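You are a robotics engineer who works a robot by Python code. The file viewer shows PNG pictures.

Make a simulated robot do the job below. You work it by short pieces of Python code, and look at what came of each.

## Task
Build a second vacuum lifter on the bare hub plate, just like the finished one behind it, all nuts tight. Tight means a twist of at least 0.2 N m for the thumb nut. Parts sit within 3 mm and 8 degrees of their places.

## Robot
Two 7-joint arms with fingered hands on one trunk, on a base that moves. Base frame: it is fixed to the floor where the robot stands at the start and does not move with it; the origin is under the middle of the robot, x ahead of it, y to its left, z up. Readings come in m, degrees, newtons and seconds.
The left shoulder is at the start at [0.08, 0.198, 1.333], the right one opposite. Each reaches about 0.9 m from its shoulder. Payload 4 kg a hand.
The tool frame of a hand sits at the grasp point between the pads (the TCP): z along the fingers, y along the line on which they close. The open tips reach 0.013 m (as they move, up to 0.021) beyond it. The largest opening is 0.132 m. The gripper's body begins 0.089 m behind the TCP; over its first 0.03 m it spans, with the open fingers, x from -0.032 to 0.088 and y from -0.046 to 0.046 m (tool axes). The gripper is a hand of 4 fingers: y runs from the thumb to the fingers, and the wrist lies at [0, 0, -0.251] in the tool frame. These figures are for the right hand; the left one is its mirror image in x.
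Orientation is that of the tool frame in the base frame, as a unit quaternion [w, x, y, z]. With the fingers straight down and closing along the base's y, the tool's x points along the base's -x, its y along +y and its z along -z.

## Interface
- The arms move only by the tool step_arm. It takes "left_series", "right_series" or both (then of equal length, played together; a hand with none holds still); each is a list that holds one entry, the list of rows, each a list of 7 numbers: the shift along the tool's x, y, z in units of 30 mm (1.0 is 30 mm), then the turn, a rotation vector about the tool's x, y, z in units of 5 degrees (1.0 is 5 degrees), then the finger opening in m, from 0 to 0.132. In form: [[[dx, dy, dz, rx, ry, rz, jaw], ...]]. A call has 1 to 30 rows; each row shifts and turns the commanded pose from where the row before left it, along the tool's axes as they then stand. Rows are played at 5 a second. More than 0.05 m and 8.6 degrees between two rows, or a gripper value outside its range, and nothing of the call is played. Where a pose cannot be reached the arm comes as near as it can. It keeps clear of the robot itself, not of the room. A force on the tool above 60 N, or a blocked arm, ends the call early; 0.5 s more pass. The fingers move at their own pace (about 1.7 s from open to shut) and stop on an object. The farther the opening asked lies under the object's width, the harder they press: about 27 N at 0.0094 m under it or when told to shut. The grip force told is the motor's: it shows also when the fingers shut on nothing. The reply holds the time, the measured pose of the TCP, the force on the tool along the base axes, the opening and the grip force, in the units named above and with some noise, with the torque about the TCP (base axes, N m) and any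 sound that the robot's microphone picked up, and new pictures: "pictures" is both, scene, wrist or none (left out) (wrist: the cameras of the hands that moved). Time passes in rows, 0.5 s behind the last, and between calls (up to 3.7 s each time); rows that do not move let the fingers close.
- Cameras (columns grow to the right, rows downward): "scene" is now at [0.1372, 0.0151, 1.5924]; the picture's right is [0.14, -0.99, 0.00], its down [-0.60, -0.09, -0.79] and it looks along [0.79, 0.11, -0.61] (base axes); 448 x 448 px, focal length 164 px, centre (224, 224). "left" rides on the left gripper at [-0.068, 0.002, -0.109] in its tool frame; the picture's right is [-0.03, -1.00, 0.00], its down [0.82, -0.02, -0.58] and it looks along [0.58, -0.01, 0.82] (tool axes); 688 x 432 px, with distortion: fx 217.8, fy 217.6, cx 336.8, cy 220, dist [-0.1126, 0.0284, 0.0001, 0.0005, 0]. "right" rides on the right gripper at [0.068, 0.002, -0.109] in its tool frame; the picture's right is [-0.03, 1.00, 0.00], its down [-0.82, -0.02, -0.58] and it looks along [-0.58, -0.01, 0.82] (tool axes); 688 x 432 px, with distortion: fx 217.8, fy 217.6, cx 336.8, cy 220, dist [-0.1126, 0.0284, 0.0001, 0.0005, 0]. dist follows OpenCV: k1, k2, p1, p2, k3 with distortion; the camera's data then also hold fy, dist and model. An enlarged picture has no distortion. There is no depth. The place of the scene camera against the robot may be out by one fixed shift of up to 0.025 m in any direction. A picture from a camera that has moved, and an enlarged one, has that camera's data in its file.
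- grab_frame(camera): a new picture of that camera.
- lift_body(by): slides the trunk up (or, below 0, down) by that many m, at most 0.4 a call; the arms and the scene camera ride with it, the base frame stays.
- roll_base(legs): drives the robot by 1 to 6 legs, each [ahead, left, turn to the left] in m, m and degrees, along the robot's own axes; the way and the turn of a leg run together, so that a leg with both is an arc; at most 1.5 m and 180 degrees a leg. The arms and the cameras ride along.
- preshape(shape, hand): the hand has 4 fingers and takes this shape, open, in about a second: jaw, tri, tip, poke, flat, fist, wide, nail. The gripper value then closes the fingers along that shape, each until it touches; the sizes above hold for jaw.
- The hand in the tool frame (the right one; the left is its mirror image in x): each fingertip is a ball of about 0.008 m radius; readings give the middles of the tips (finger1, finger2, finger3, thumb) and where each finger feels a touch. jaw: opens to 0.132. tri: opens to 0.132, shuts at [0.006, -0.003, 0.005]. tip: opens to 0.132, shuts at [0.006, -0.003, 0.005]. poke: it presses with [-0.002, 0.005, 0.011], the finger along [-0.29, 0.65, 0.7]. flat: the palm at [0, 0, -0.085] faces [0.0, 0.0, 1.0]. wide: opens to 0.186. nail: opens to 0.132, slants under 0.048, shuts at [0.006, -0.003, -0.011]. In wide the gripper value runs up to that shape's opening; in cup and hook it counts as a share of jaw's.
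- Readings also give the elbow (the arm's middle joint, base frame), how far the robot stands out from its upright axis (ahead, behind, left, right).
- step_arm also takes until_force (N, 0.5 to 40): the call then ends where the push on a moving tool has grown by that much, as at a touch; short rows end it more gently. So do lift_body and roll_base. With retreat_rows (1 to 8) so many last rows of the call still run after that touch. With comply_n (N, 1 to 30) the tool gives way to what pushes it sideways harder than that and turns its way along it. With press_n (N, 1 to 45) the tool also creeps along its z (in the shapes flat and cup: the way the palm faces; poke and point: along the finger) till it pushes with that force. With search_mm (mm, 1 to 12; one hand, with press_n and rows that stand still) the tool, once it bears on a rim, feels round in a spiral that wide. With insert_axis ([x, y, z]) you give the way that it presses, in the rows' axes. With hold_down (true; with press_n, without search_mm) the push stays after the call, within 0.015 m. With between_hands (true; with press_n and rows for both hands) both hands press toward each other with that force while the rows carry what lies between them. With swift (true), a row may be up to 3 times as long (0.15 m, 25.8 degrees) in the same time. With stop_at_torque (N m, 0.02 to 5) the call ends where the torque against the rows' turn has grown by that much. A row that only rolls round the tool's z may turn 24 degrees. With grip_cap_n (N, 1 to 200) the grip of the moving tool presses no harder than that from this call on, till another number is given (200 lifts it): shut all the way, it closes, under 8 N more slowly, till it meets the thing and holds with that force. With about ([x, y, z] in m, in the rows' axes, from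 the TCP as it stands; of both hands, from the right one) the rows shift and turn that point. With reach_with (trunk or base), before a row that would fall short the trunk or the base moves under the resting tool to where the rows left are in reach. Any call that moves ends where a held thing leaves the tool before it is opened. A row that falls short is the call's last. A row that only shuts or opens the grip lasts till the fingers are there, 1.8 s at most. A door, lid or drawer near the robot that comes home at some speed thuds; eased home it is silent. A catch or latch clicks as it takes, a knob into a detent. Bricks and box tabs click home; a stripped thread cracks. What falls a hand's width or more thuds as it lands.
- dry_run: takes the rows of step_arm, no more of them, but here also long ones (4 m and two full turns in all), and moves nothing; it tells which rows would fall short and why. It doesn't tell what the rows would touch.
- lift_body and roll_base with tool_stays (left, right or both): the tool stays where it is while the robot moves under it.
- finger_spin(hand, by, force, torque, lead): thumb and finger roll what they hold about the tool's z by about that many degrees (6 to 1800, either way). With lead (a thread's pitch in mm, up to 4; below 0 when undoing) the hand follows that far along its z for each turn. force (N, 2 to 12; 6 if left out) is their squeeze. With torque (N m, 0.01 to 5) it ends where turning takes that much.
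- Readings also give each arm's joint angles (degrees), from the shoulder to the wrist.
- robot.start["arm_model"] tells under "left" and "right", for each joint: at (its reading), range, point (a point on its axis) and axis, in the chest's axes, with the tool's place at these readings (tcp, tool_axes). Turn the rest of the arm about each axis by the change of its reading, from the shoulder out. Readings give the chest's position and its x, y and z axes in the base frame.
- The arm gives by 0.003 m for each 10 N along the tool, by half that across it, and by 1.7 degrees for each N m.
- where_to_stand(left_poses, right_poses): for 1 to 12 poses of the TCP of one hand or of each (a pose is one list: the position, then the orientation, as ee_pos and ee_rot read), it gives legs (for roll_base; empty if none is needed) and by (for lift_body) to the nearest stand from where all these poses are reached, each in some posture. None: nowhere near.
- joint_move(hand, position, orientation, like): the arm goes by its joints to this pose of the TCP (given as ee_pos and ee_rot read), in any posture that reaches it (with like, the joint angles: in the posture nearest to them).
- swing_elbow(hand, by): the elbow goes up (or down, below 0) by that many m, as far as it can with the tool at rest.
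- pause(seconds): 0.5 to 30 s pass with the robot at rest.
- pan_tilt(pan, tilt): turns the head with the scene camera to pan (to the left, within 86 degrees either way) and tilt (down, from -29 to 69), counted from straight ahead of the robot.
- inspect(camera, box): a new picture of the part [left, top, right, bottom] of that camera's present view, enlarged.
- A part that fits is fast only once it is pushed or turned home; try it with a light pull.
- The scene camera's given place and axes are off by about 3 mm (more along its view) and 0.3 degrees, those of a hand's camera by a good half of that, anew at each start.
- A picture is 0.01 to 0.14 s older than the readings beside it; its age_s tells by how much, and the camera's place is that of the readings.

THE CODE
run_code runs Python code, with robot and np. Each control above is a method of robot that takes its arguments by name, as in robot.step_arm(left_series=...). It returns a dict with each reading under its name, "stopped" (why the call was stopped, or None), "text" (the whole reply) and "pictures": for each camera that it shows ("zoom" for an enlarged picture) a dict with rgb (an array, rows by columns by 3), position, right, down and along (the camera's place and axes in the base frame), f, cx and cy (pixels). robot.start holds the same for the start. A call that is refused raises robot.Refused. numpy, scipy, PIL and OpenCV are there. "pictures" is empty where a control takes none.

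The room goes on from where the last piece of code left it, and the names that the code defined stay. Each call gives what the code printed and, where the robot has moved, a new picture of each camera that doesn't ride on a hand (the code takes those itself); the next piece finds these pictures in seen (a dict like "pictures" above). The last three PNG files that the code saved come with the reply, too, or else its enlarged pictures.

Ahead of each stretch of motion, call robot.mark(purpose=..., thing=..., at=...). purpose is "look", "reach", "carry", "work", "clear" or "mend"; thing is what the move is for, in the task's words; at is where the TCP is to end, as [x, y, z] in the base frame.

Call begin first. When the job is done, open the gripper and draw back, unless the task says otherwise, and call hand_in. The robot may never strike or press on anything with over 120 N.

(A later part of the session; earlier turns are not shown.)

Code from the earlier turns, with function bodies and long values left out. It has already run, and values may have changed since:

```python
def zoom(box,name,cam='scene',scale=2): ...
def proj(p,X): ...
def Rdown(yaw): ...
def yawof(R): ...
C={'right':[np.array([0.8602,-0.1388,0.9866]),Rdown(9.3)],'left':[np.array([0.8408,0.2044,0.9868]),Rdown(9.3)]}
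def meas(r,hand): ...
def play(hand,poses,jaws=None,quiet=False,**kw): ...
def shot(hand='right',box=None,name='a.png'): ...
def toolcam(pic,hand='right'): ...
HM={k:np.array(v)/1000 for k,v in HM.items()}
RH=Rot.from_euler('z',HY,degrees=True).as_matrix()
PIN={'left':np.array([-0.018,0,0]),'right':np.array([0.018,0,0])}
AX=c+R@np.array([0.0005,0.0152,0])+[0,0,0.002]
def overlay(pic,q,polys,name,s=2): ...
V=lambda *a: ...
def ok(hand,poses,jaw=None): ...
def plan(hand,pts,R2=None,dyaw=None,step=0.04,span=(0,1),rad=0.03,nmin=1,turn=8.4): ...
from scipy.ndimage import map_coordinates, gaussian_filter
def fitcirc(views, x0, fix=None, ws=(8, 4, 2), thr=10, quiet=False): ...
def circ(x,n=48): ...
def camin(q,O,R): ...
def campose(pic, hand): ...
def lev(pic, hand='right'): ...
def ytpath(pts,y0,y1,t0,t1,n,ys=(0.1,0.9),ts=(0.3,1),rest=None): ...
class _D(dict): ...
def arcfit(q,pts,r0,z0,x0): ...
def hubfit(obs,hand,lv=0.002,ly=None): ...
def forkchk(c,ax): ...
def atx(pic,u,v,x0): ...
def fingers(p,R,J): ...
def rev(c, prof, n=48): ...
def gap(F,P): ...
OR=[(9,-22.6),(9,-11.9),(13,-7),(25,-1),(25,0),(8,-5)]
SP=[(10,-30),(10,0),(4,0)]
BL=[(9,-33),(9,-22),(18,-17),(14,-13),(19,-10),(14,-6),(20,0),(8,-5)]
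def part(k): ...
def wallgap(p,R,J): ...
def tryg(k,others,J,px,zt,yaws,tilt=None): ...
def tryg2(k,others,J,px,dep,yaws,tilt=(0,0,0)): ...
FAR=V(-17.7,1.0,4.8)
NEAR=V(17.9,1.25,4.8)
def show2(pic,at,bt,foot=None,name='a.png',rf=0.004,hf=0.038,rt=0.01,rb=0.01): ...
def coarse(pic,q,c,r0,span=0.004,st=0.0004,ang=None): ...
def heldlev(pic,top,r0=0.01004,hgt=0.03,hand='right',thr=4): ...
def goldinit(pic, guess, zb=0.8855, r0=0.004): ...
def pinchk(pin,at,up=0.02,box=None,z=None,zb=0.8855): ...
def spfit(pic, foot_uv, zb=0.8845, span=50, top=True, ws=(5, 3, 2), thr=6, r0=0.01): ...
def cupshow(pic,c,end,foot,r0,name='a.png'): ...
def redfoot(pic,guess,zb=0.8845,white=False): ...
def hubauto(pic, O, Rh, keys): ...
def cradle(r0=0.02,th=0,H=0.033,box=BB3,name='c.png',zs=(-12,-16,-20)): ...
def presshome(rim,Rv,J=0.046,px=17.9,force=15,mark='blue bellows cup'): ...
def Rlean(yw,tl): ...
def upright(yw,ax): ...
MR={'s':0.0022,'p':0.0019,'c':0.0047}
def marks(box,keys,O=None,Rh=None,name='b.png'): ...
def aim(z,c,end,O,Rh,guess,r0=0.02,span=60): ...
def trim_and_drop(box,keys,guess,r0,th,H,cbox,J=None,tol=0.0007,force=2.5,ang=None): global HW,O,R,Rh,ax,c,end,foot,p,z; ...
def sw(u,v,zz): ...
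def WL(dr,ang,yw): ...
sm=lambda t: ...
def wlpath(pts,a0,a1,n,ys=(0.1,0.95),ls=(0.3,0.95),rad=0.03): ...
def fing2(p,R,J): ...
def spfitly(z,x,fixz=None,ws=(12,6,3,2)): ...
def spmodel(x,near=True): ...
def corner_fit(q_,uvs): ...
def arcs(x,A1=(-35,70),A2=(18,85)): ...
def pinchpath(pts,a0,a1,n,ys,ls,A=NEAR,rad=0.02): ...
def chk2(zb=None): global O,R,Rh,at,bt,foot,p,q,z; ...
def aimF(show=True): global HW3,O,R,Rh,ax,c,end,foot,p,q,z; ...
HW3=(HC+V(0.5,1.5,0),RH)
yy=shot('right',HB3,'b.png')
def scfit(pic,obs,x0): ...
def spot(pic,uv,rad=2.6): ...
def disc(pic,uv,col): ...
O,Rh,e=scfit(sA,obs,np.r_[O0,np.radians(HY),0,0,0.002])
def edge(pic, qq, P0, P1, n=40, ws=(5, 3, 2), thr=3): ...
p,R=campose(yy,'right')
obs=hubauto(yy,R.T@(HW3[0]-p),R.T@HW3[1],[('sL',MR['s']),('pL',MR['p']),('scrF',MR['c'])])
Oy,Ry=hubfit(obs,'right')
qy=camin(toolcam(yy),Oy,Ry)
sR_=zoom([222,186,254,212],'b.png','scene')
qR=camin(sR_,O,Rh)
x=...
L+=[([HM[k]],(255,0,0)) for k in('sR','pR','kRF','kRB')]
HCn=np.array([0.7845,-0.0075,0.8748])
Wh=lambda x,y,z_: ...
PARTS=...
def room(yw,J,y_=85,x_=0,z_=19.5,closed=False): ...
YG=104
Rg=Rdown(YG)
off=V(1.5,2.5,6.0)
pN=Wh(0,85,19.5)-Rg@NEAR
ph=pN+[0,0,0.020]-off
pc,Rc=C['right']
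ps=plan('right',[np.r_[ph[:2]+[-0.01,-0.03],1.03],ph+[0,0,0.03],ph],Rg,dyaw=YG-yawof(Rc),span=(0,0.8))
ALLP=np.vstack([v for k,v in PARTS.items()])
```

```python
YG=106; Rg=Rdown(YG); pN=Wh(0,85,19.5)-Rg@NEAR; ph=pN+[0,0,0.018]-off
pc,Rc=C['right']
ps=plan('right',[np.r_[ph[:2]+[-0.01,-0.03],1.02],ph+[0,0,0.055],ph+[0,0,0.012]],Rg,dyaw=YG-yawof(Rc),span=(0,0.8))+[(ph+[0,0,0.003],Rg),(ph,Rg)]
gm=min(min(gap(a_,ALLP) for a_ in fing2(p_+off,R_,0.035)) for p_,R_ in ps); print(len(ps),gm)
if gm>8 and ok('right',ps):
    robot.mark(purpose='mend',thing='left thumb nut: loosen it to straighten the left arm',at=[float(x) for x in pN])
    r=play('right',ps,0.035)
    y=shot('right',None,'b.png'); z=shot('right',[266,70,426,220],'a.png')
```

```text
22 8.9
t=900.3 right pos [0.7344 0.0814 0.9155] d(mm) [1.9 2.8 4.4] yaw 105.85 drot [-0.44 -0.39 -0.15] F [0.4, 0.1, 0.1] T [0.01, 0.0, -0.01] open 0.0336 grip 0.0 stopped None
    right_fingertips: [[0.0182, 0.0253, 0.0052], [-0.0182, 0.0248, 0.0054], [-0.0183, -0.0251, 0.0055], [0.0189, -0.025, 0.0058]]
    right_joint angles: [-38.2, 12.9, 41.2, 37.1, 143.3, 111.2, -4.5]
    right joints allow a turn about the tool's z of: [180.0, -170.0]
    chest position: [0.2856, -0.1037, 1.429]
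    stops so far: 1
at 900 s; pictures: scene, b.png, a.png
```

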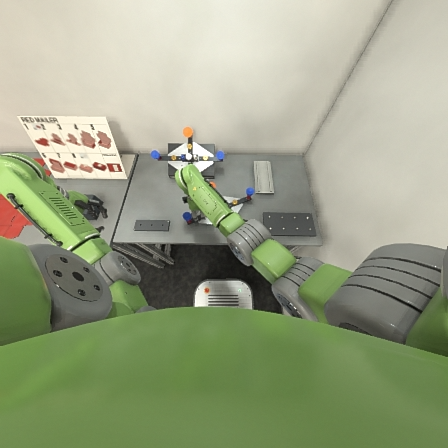

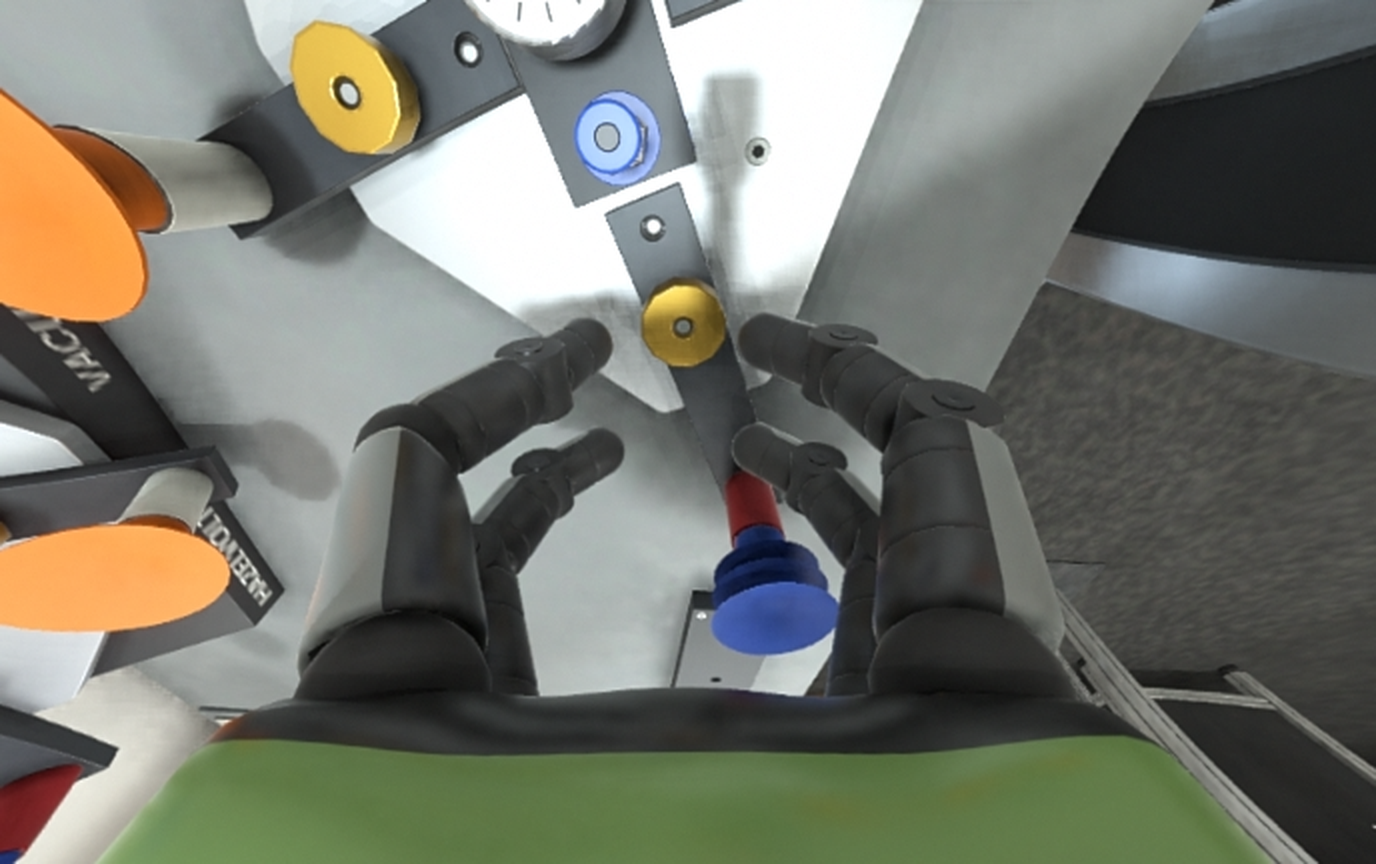

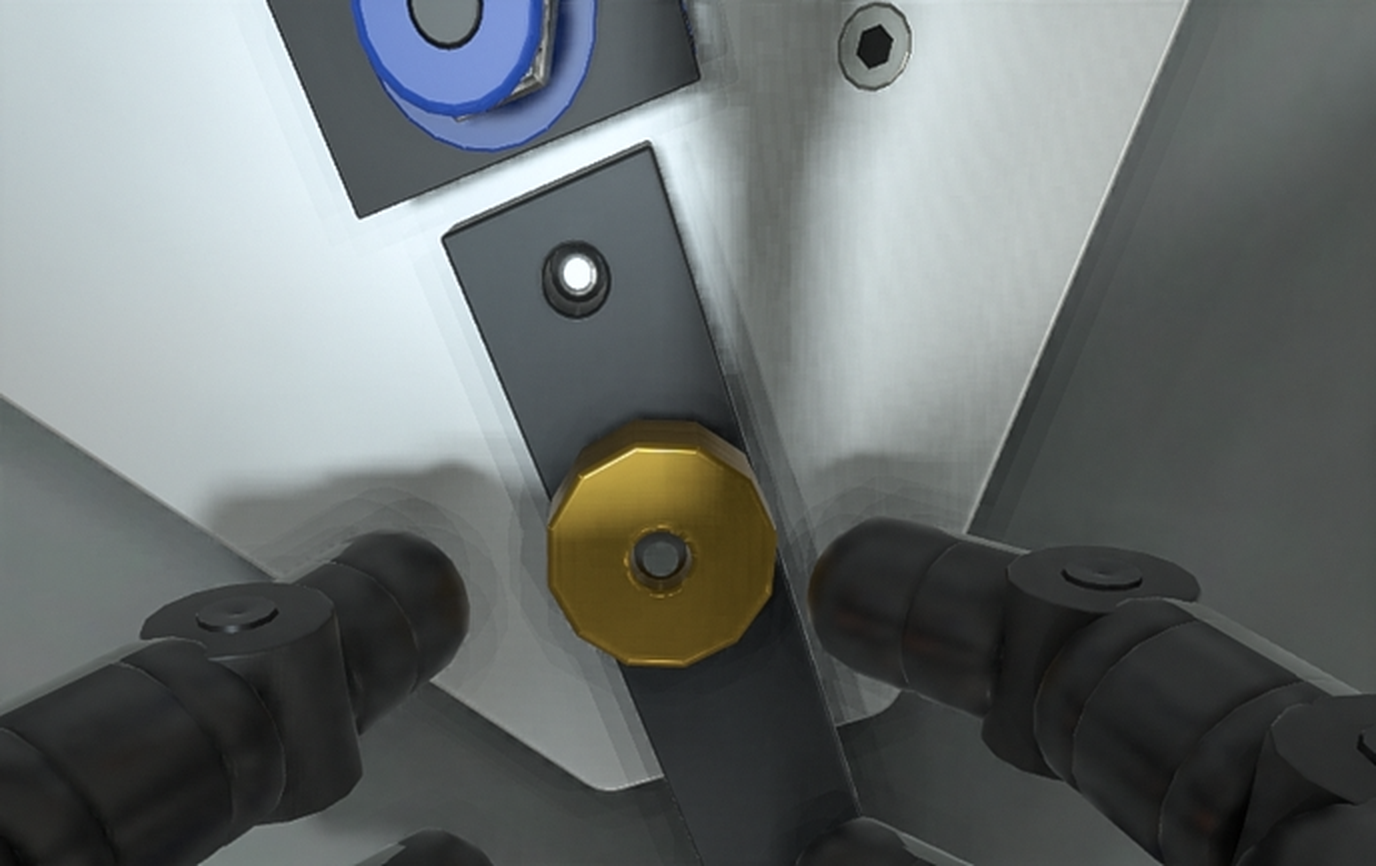

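```python
HW4=(HCn.copy(),RH.copy())
def armchk(keys=('sL','pL','scrF','sB','pB'),box=[140,10,420,215],picks=None,show=True):
    global O,Rh,p,R,HW4,za
    za=shot('right',box,'a.png'); p,R=campose(za,'right'); qq=camin(toolcam(za),R.T@(HW4[0]-p),R.T@HW4[1])
    if picks is None: obs=hubauto(za,R.T@(HW4[0]-p),R.T@HW4[1],[(k,MR['c' if k.startswith('scr') else k[0]]) for k in keys])
    else: obs=picks
    O,Rh=hubfit(obs,'right'); HW4=(p+R@O,R@Rh); qq=camin(toolcam(za),O,Rh)
    overlay(za,qq,[([HM[k]],(255,0,0)) for k in keys],'a.png'); return qq
pk_=[(y,HM['sL'],683,327),(y,HM['pL'],653,226),(y,HM['scrF'],757,151),(y,HM['sB'],349,93),(y,HM['pB'],469,52)]
p,R=campose(y,'right'); O,Rh=hubfit(pk_,'right'); HW4=(p+R@O,R@Rh)
armchk()
qz_=camin(toolcam(z),O,Rh); L=[([HM[k]],(255,0,0)) for k in('sL','pL','scrF')]
x=fitcirc([(z,qz_,None)],np.r_[V(0,57,10),0.0036],fix={2:1e-7},ws=(5,3,2),thr=2,quiet=True); print('hole rim',(x*1000).round(2)); L.append((circ(x),(0,255,0)))
x=fitcirc([(z,qz_,None)],np.r_[V(0,57,8.1),0.0019],fix={2:1e-7},ws=(3,2),thr=4,quiet=True); print('pin top',(x*1000).round(2))
for nm,a_,b_ in(('back top edge',V(12,50,10),V(10,122,10)),('front top edge',V(-12,50,10),V(-14,122,10))):
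    x,M=edge(z,qz_,a_,b_,n=60,ws=(6,3,2),thr=3); print(nm,(x*1000).round(2),'angle',np.degrees((x[1]-x[0])/(b_[1]-a_[1])).round(2)); L.append((M[[0,-1]],(0,255,255)))
overlay(z,qz_,L,'b.png')
print('stud top in tool',(O+Rh@V(0,85,22))*1000)
zs=shot('right',[340,215,420,300],'c.png'); qs_=camin(toolcam(zs),O,Rh)
x=fitcirc([(zs,qs_,list(range(-150,-30,3)))],np.r_[V(-3,165,10),0.01],fix={2:1e-7,3:1e-7},ws=(8,4,2),thr=3,quiet=True); print('spacer foot',(x*1000).round(2)); overlay(zs,qs_,[(circ(x),(0,255,0))],'c.png')
```

```text
hub world [ 0.7856 -0.0085  0.8761] yaw,tilt [33.39  0.   -0.  ] rms 0.24
hub world [ 0.7856 -0.0085  0.876 ] yaw,tilt [33.41  0.   -0.01] rms 0.62
hole rim [ 0.06 57.47 10.    3.8 ]
pin top [-0.31 57.09  8.1   1.64]
back top edge [12.19 10.1 ] angle -1.66
front top edge [-11.74 -13.47] angle -1.38
stud top in tool [18.8585  3.0298 18.4177]
spacer foot [ -2.28 165.5   10.    10.  ]
at 900 s; pictures: a.png, b.png, c.png
```

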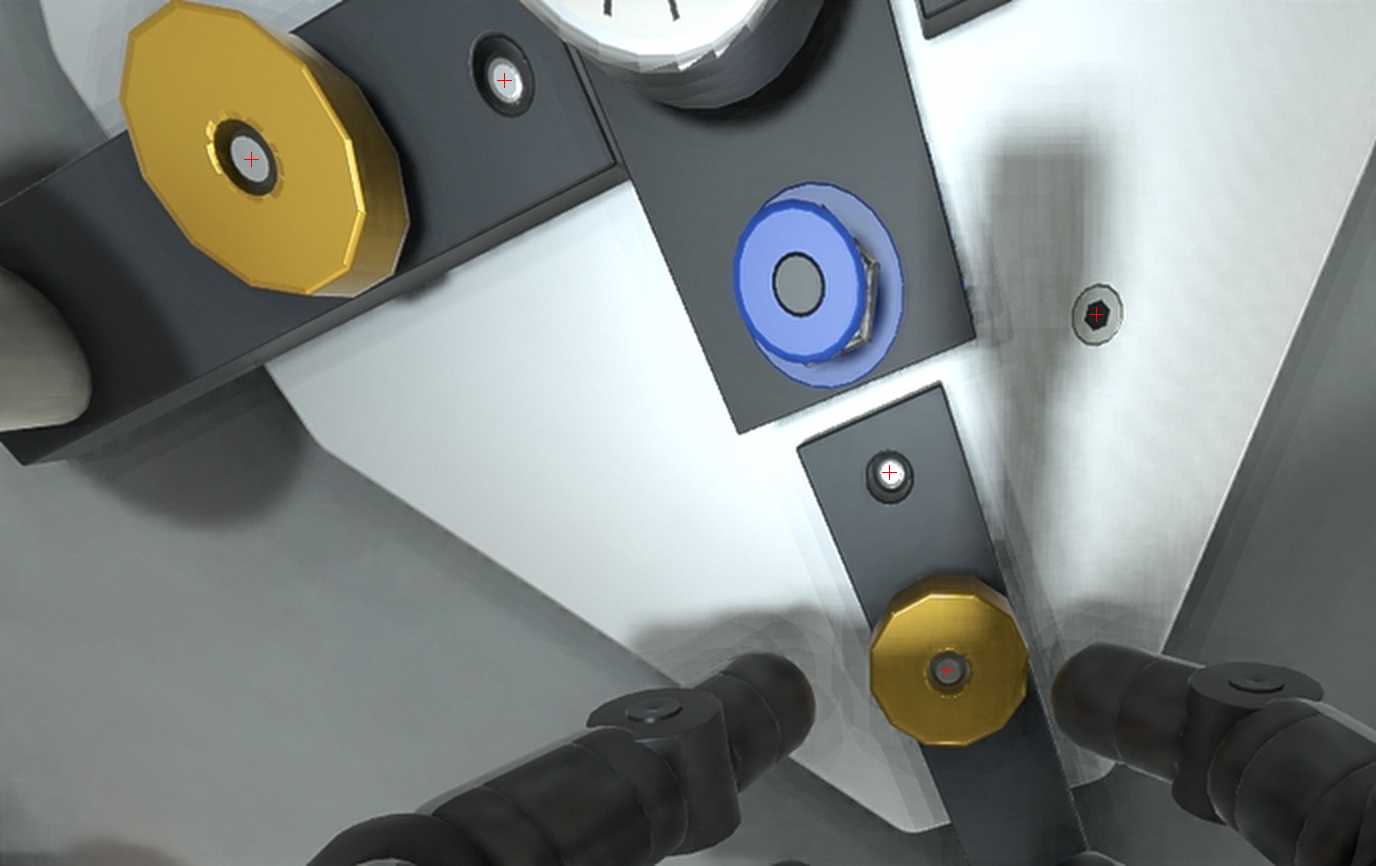

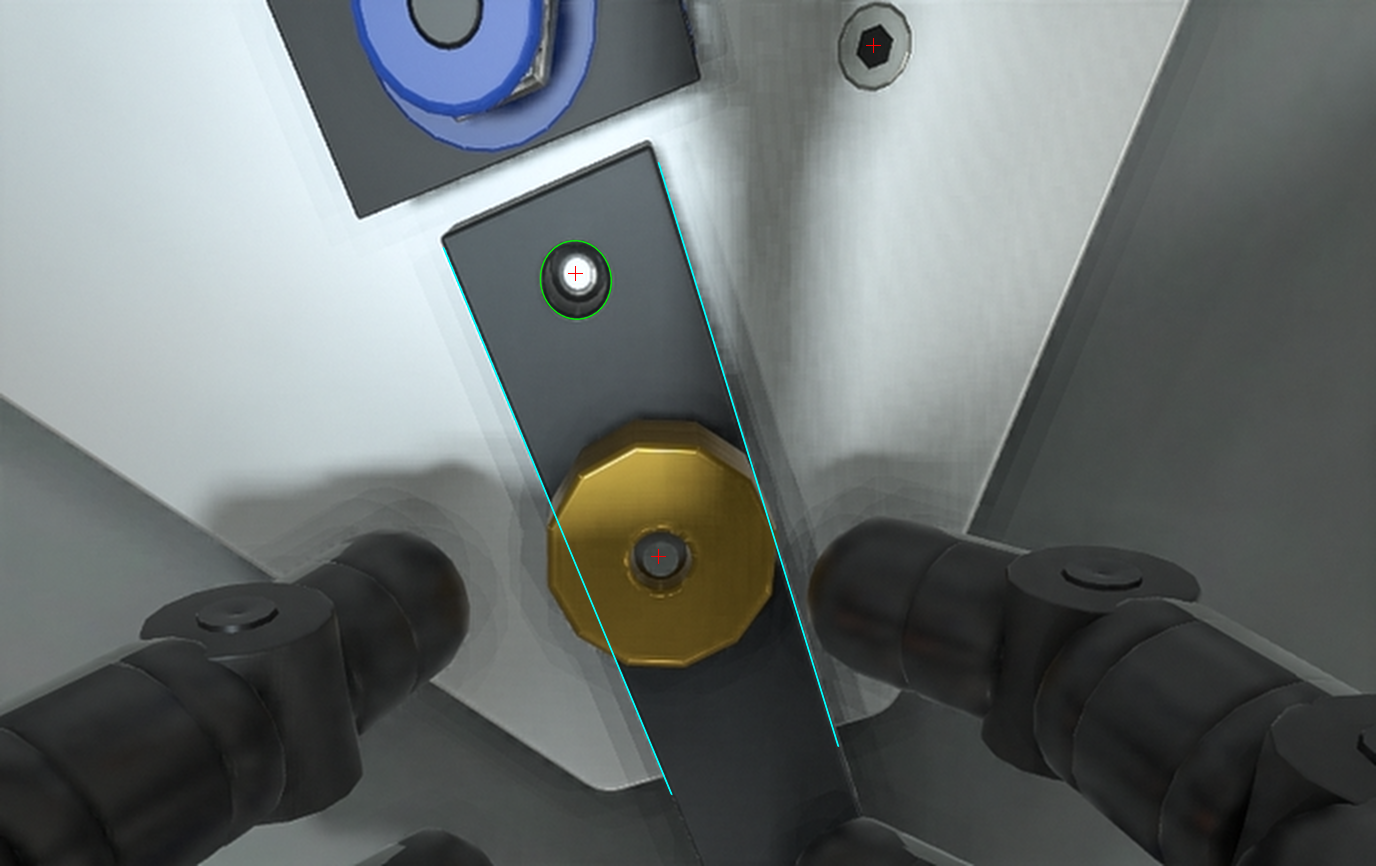

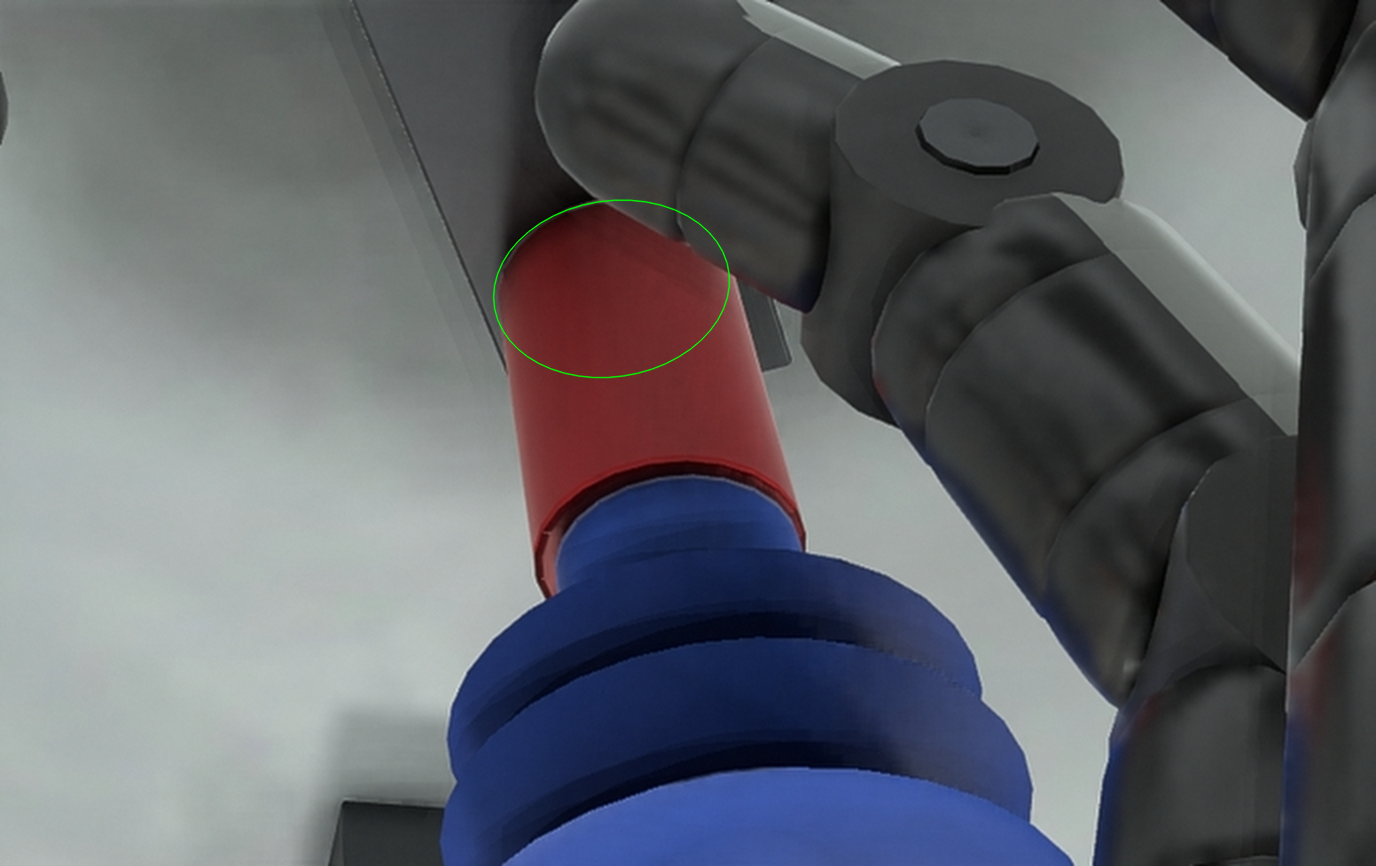

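```python
e_=O+Rh@V(0,85,19.6)-NEAR; print(e_*1000)
pc,Rc=C['right']; d=Rc@(e_*[0.85,0.85,1])
r=play('right',[(pc+d*np.array([a,a,b]),Rc) for a,b in((0.6,0.3),(1,0.65),(1,0.9),(1,1),(1,1))],0.035,until_force=3)
def nutchk(keys=('sL','pL','scrF'),box=[250,40,450,215]):
    global e_
    armchk(keys,box); e_=O+Rh@V(0,85,19.6)-NEAR; print('nut from pinch',(e_*1000).round(2))
nutchk()
```

```text
[ 0.9414  1.7903 16.0176]
t=901.5 right pos [0.735  0.0803 0.8979] d(mm) [3.7 2.9 2.8] yaw 105.85 drot [-0.44 -0.39 -0.15] F [-0.1, -1.3, 1.6] T [0.04, 0.04, 0.01] open 0.0336 grip 0.0 stopped None
    right_fingertips: [[0.0182, 0.0253, 0.0052], [-0.0182, 0.0248, 0.0054], [-0.0183, -0.0251, 0.0055], [0.0189, -0.025, 0.0058]]
    right_touch: [-, [-0.0212, 0.0248, 0.0151], -, -]
    right_joint angles: [-38.1, 13.7, 38.6, 36.9, 144.9, 108.2, -3.0]
    right joints allow a turn about the tool's z of: [180.0, -170.0]
    chest position: [0.2853, -0.1039, 1.4291]
    stops so far: 1
hub world [ 0.7876 -0.0073  0.8748] yaw,tilt [34.32 -0.    0.  ] rms 0.9
nut from pinch [-0.43  0.43  1.1 ]
at 902 s; pictures: scene, a.png
```

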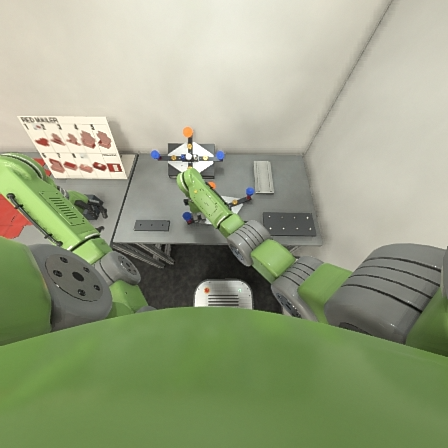

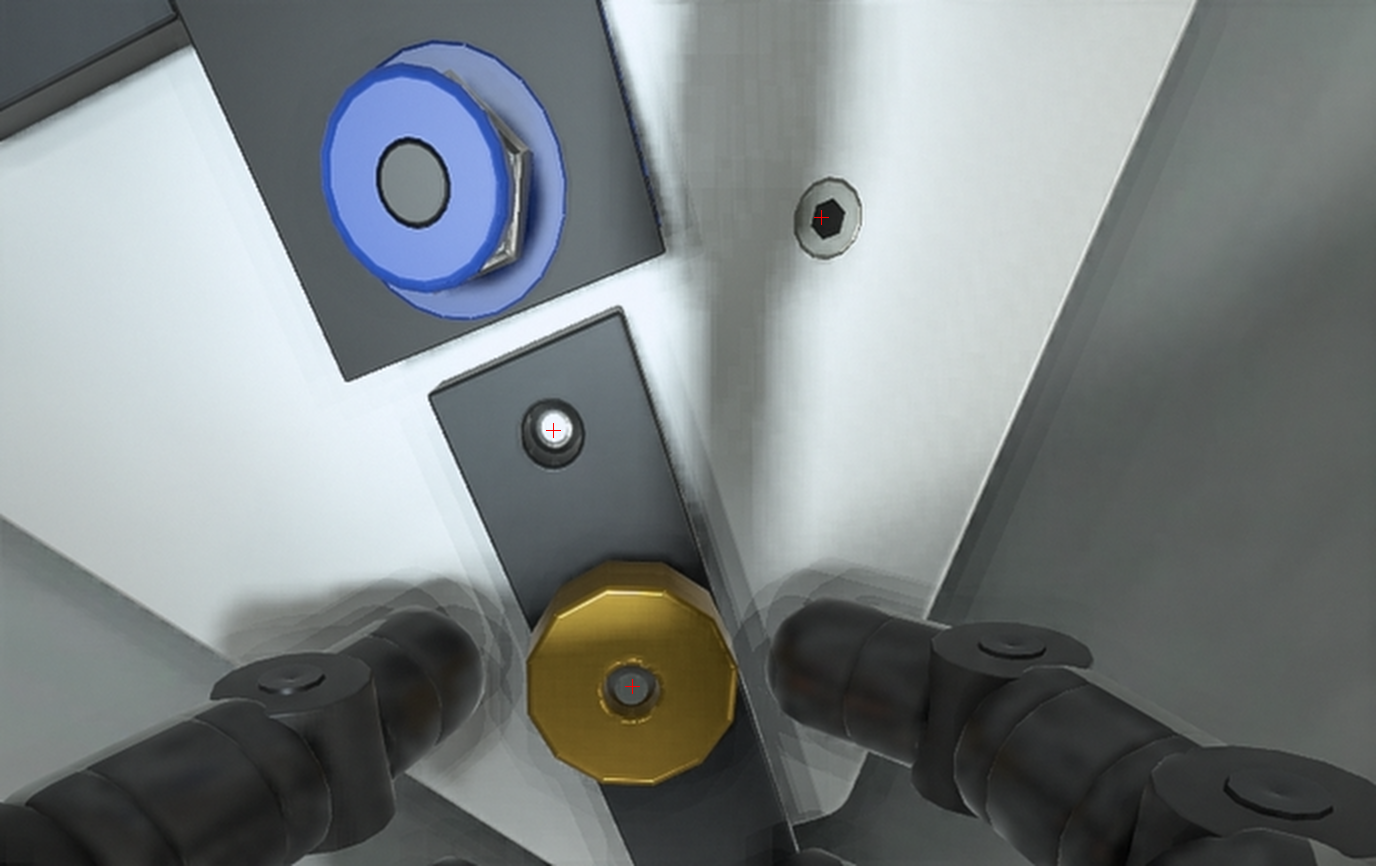

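```python
pc,Rc=C['right']; PN=pc+Rc@NEAR+Rc@V(-0.3,0.3,0.6); LN=-4
def npose(yw,P=None): R_=Rlean(yw,LN); return ((PN if P is None else P)-R_@NEAR,R_)
ps=[npose(YG)]*5
r=play('right',ps,[0.035,0.035,0.028,0.016,0.006],grip_cap_n=22)
za=shot('right',[250,40,450,215],'a.png')
s_before=zoom([180,175,258,238],'b.png','scene')
```

```text
t=903.5 right pos [0.7351 0.0802 0.8984] d(mm) [4.1 3.  2.7] yaw 105.94 drot [-0.29 -0.19 -0.06] F [0.7, -1.8, 0.1] T [-0.01, -0.01, 0.13] open 0.0197 grip 22.1 stopped None
    right_mean force: [0.1, -0.62, 0.08]
    right_fingertips: [[0.0177, 0.0179, 0.0047], [-0.0178, 0.0051, -0.0004], [-0.0181, -0.005, 0.0005], [0.0173, -0.0173, 0.0046]]
    right_touch: [[0.0174, 0.0137, 0.0037], -, -, [0.019, -0.0119, 0.0043]]
    right_joint angles: [-36.4, 11.2, 39.5, 39.6, 148.9, 107.0, -4.4]
    right joints allow a turn about the tool's z of: [180.0, -170.0]
    chest position: [0.286, -0.1032, 1.4294]
    stops so far: 1
at 904 s; pictures: scene, a.png, b.png
```

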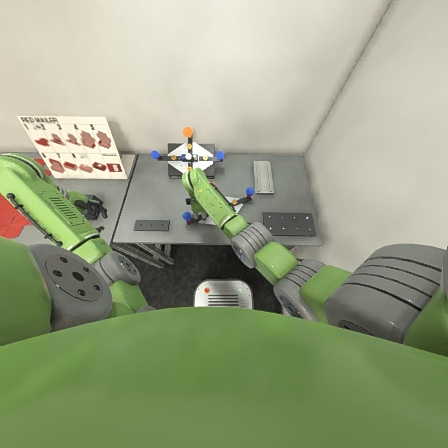

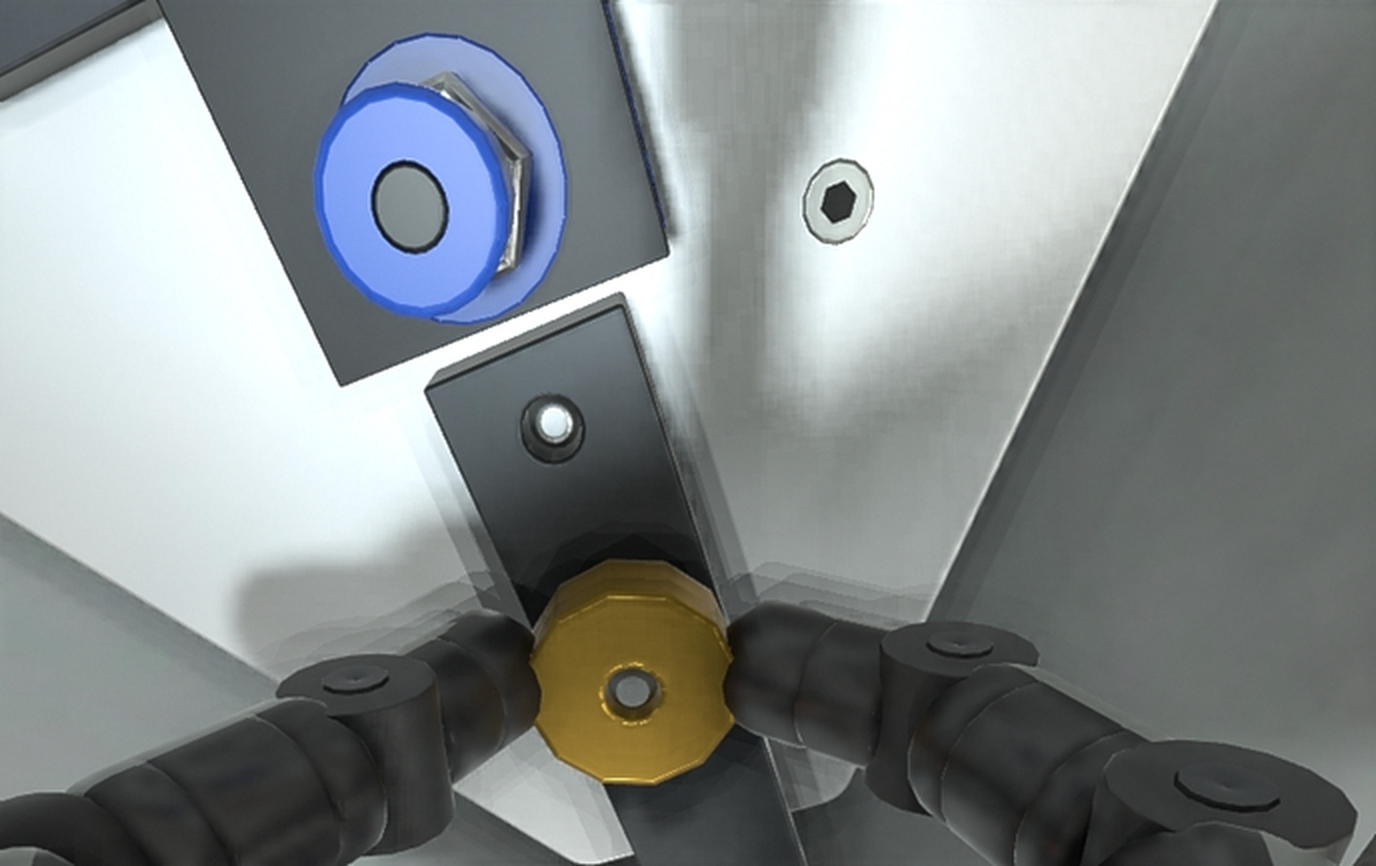

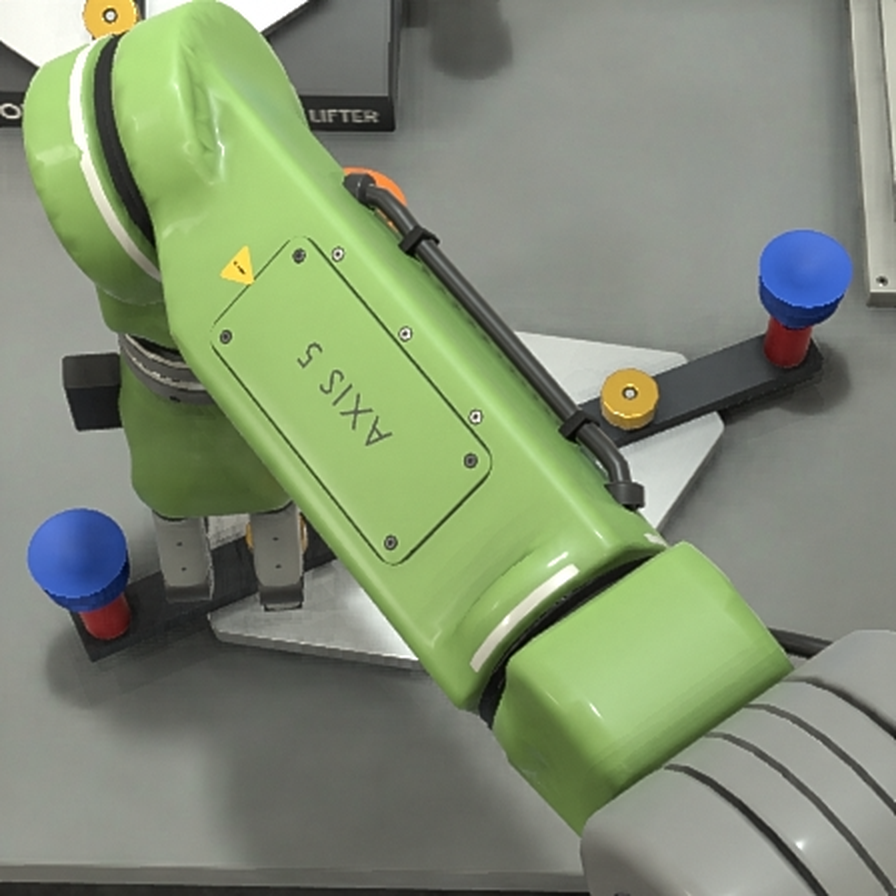

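```python
def tq(r):
    p,R=meas(r,'right'); F=np.array(r['right_ft_force']); T=np.array(r['right_ft_torque']); return round(float((T+np.cross(-R@NEAR,F))[2]),3)
r=play('right',[npose(YG+a) for a in(3,6.5,10)],0.006,stop_at_torque=0.55); print('torque',tq(r))
za=shot('right',[250,40,450,215],'a.png'); s=zoom([180,175,258,238],'b.png','scene')
```

```text
t=904.6 right pos [0.7313 0.0792 0.8993] d(mm) [3.2 2.9 3.6] yaw 115.93 drot [-0.58 -0.39 -0.07] F [-1.5, 0.2, -0.1] T [0.01, 0.02, -0.09] open 0.0198 grip 22.2 stopped None
    right_fingertips: [[0.0177, 0.0179, 0.0047], [-0.0178, 0.0051, -0.0004], [-0.0181, -0.005, 0.0005], [0.0188, -0.0162, 0.0041]]
    right_touch: [[0.0186, 0.013, 0.0043], -, -, [0.019, -0.011, 0.004]]
    right_joint angles: [-36.4, 10.9, 40.3, 38.6, 148.9, 107.3, -14.4]
    right joints allow a turn about the tool's z of: [190.0, -160.0]
    chest position: [0.2856, -0.1027, 1.4294]
    stops so far: 1
torque -0.067
at 905 s; pictures: scene, a.png, b.png
```

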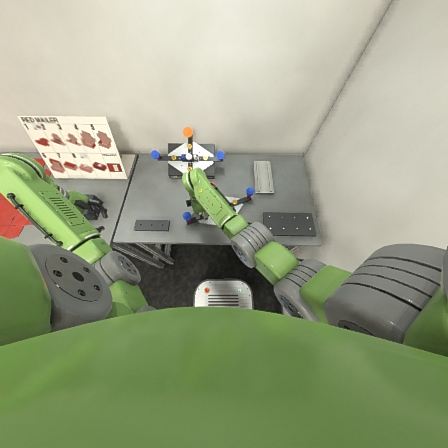

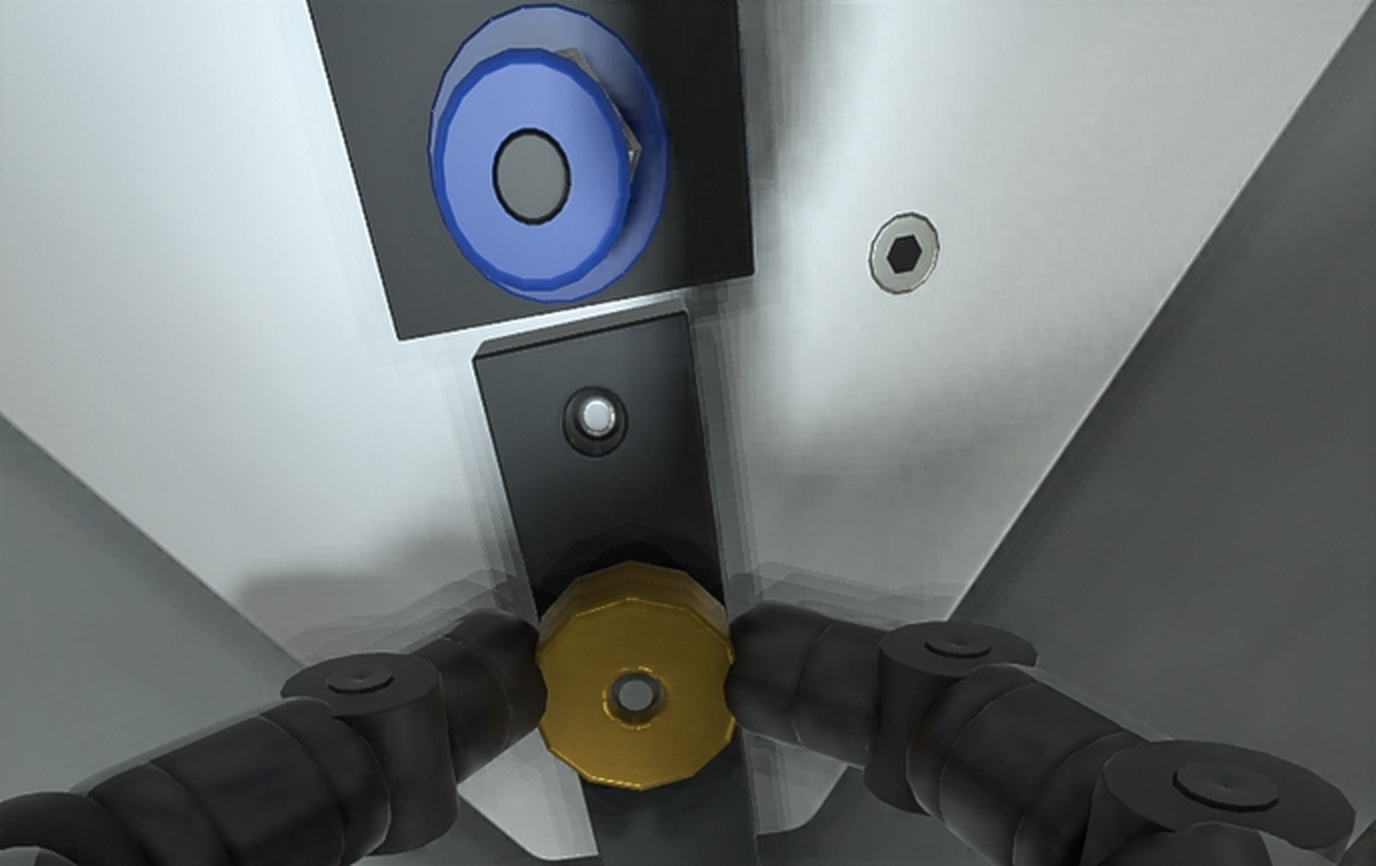

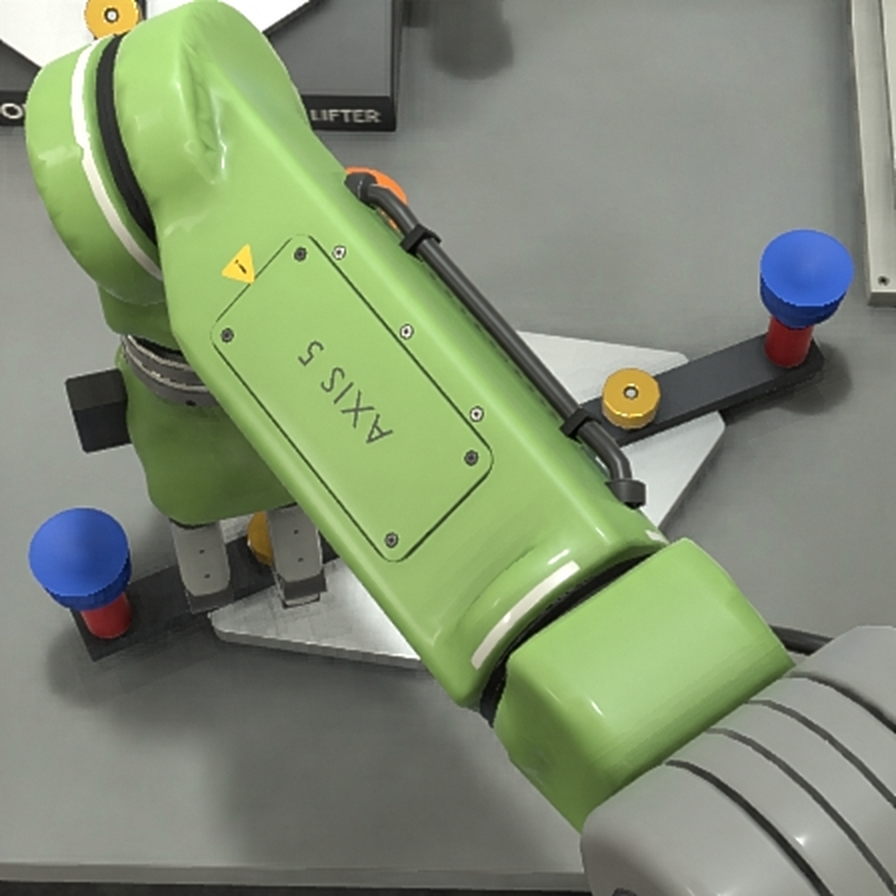

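```python
r=play('right',[npose(a) for a in(121,128,135,142,146)],0.006,stop_at_torque=0.55); print('torque',tq(r))
za=shot('right',[250,40,450,215],'a.png'); s=zoom([180,175,258,238],'b.png','scene')
```

```text
t=906.1 right pos [0.7242 0.0739 0.8983] d(mm) [3.4 3.  2.6] yaw 145.67 drot [-0.32 -0.54 -0.33] F [0.9, 0.4, -0.2] T [0.01, 0.02, -0.24] open 0.0198 grip 22.2 stopped None
    right_fingertips: [[0.0177, 0.0179, 0.0047], [-0.0178, 0.0051, -0.0004], [-0.0181, -0.005, 0.0005], [0.0192, -0.0156, 0.004]]
    right_touch: [[0.0182, 0.0139, 0.0037], -, -, [0.0185, -0.0109, 0.004]]
    right_joint angles: [-36.5, 9.9, 43.4, 35.6, 148.4, 108.8, -45.0]
    right joints allow a turn about the tool's z of: [220.0, -130.0]
    chest position: [0.2861, -0.103, 1.4294]
    stops so far: 1
torque -0.255
at 906 s; pictures: scene, a.png, b.png
```

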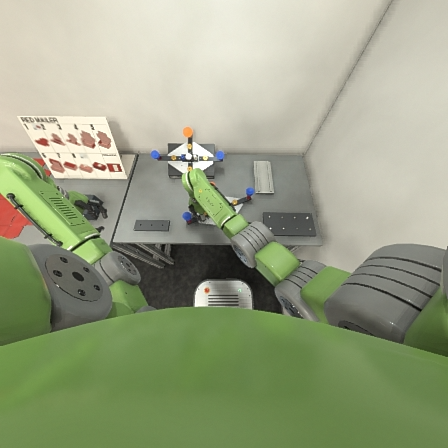

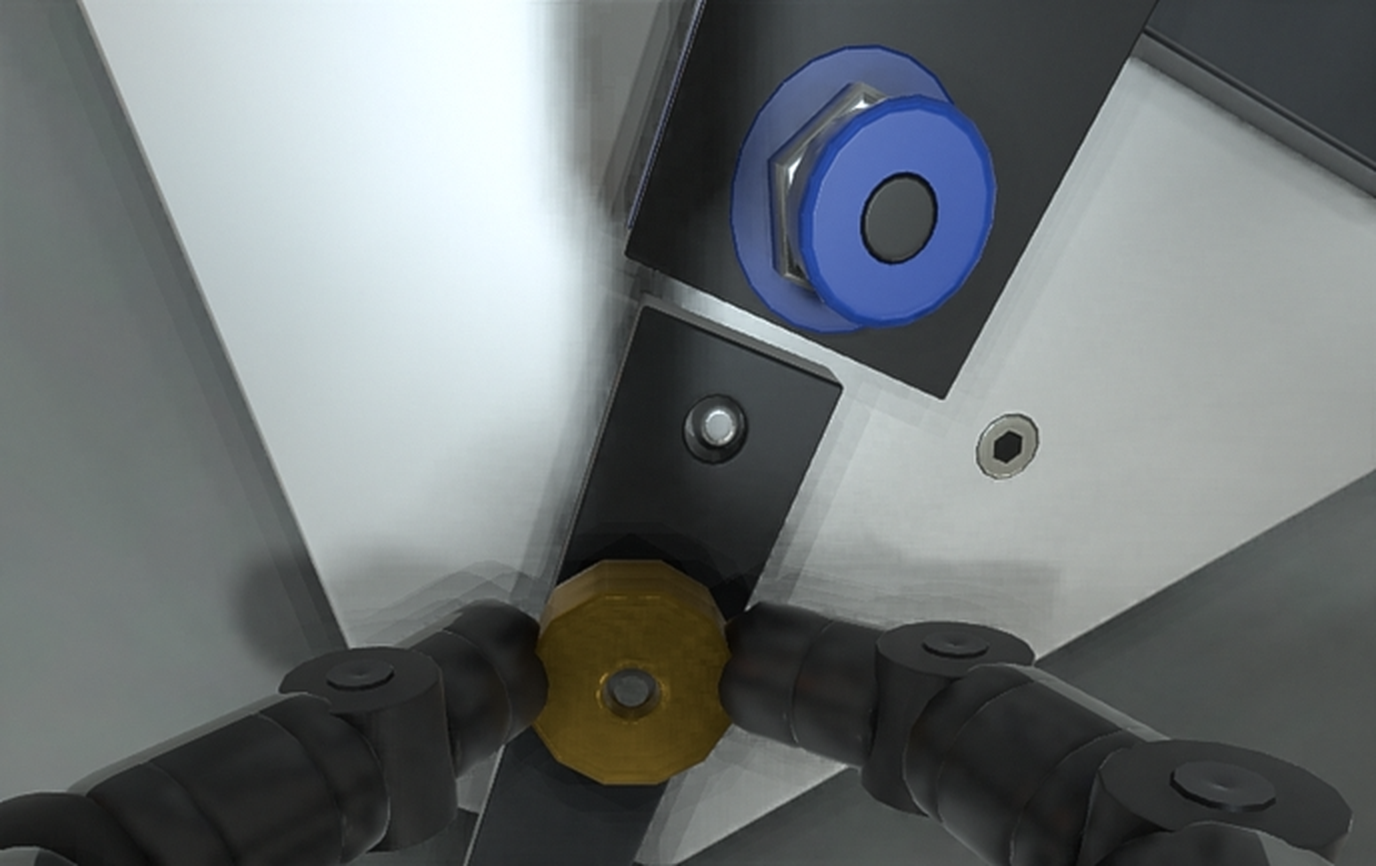

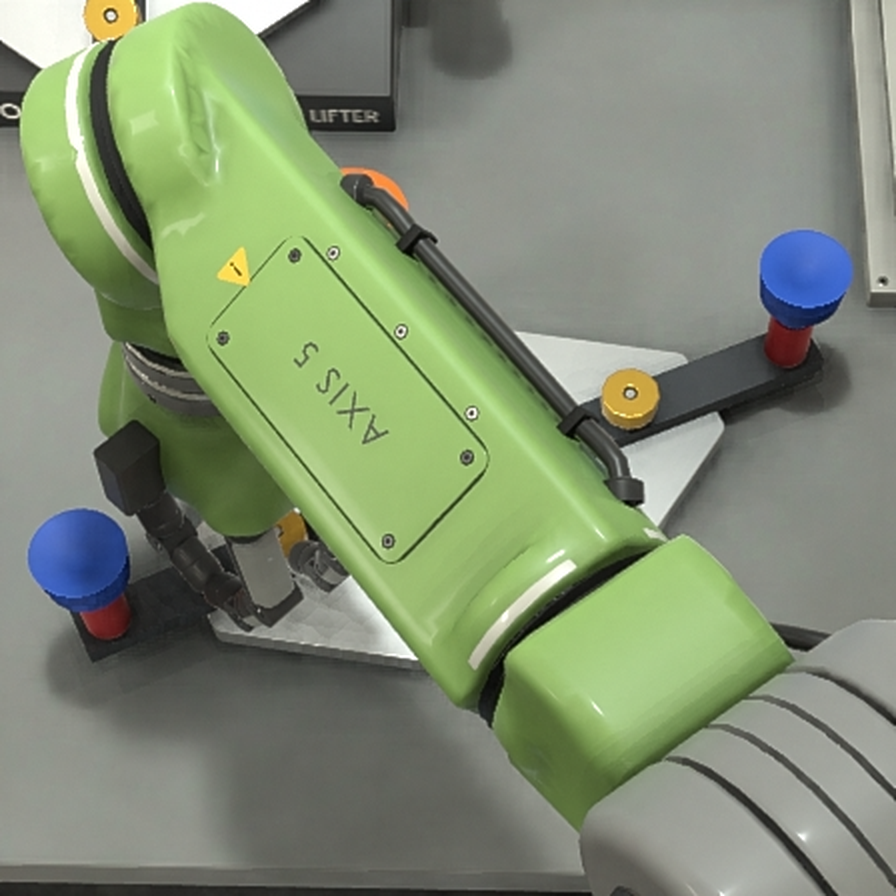

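```python
def nutangle(name='a.png'):
    # angle of the nut's corners about its centre, in the world, from the outline of its top face
    zn=shot('right',[306,135,366,190],name); q,p,R=lev(zn); c_=R@NEAR+[0,0,0.0035]; best=(-1,None)
    im=zn['rgb'].astype(float); G=np.minimum(np.sqrt(sum(g**2 for ch in range(3) for g in np.gradient(gaussian_filter(im[...,ch],1.5)))),6)
    def poly(x):
        an=np.radians(x[3]+30*np.arange(13)); Vx=np.array(x[:3])+0.01297*np.stack([np.cos(an),np.sin(an),0*an],1); t=np.linspace(0,1,9)[:-1]
        P=np.vstack([Vx[i]+np.outer(t,Vx[i+1]-Vx[i]) for i in range(12)]); T=np.repeat(np.diff(Vx,axis=0),8,0); k=np.abs((P-x[:3])@R[:,1])<0.0105; return P[k],T[k]/np.linalg.norm(T[k],axis=1)[:,None],Vx
    cc=coarse(zn,q,c_,0.0128,span=0.003,st=0.0003)
    for a in np.arange(0,30,1.):
        for dz in(-0.002,0,0.002):
            x=np.r_[cc+(cc-q['position'])*dz/(cc-q['position'])[2],a]; uv=proj(q,poly(x)[0]); s_=map_coordinates(G,[uv[:,1],uv[:,0]],order=1).mean()
            if s_>best[0]: best=(s_,x)
    x=best[1]; overlay(zn,q,[(poly(x)[2],(0,255,0))],name); print('corner at',x[3],'top centre from pinch',((R.T@x[:3]-NEAR)*1000).round(1)); return x[3]
a1=nutangle('c.png')
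def backoff(y0,y1,J=0.035):
    n=int(np.ceil(abs(y1-y0)/8.3)); return [npose(y0)]*2+[npose(y0+(y1-y0)*(i+1)/n) for i in range(n)]
r=play('right',[npose(146)],0.035,quiet=True)
ps=backoff(146,106)[2:]+[npose(106)]*2
r=play('right',ps,[0.035]*(len(ps)-2)+[0.02,0.0],grip_cap_n=38)
a2=nutangle('b.png')
r=play('right',[npose(a) for a in(110,117,125,133,141,146)],0.0,stop_at_torque=0.6); print('torque',tq(r))
a3=nutangle('a.png')
```

```text
corner at 11.0 top centre from pinch [ 0.2  0.3 -5.5]
t=910.8 right pos [0.7339 0.0788 0.8982] d(mm) [2.9 1.6 2.5] yaw 105.77 drot [-0.43 -0.37 -0.23] F [1.7, 1.4, 0.3] T [0.08, 0.01, -0.04] open 0.018 grip 27.0 stopped None
    right_mean force: [0.18, 0.01, -0.08]
    right_fingertips: [[0.0185, 0.0182, 0.0041], [-0.0183, 0.0054, 0.0], [-0.0176, -0.0043, 0.0003], [0.0195, -0.0168, 0.0045]]
    right_touch: [[0.019, 0.0141, 0.0042], -, -, [0.0182, -0.0114, 0.0049]]
    right_joint angles: [-36.4, 11.3, 38.4, 40.8, 148.7, 107.4, -4.4]
    right joints allow a turn about the tool's z of: [180.0, -170.0]
    chest position: [0.2859, -0.104, 1.4301]
    stops so far: 1
corner at 6.0 top centre from pinch [-0.1  0.7 -5.5]
t=912.8 right pos [0.7294 0.0696 0.8982] d(mm) [ 8.6 -1.3  2.5] yaw 145.78 drot [-0.46 -0.62 -0.22] F [10.6, -5.5, -0.1] T [-0.02, -0.03, -0.12] open 0.0168 grip 27.3 stopped None
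    right_fingertips: [[0.0181, 0.0157, 0.0038], [-0.0183, 0.0054, 0.0], [-0.0176, -0.0043, 0.0003], [0.0193, -0.0152, 0.0043]]
    right_touch: [[0.018, 0.0126, 0.0041], -, -, [0.017, -0.0103, 0.0045]]
    right_joint angles: [-36.2, 9.9, 42.6, 37.0, 147.8, 109.3, -45.5]
    right joints allow a turn about the tool's z of: [220.0, -130.0]
    chest position: [0.2888, -0.1053, 1.4292]
    stops so far: 1
torque -0.16
corner at 26.0 top centre from pinch [-0.9 -0.3 -5.5]
at 913 s; pictures: scene, c.png, b.png, a.png
```

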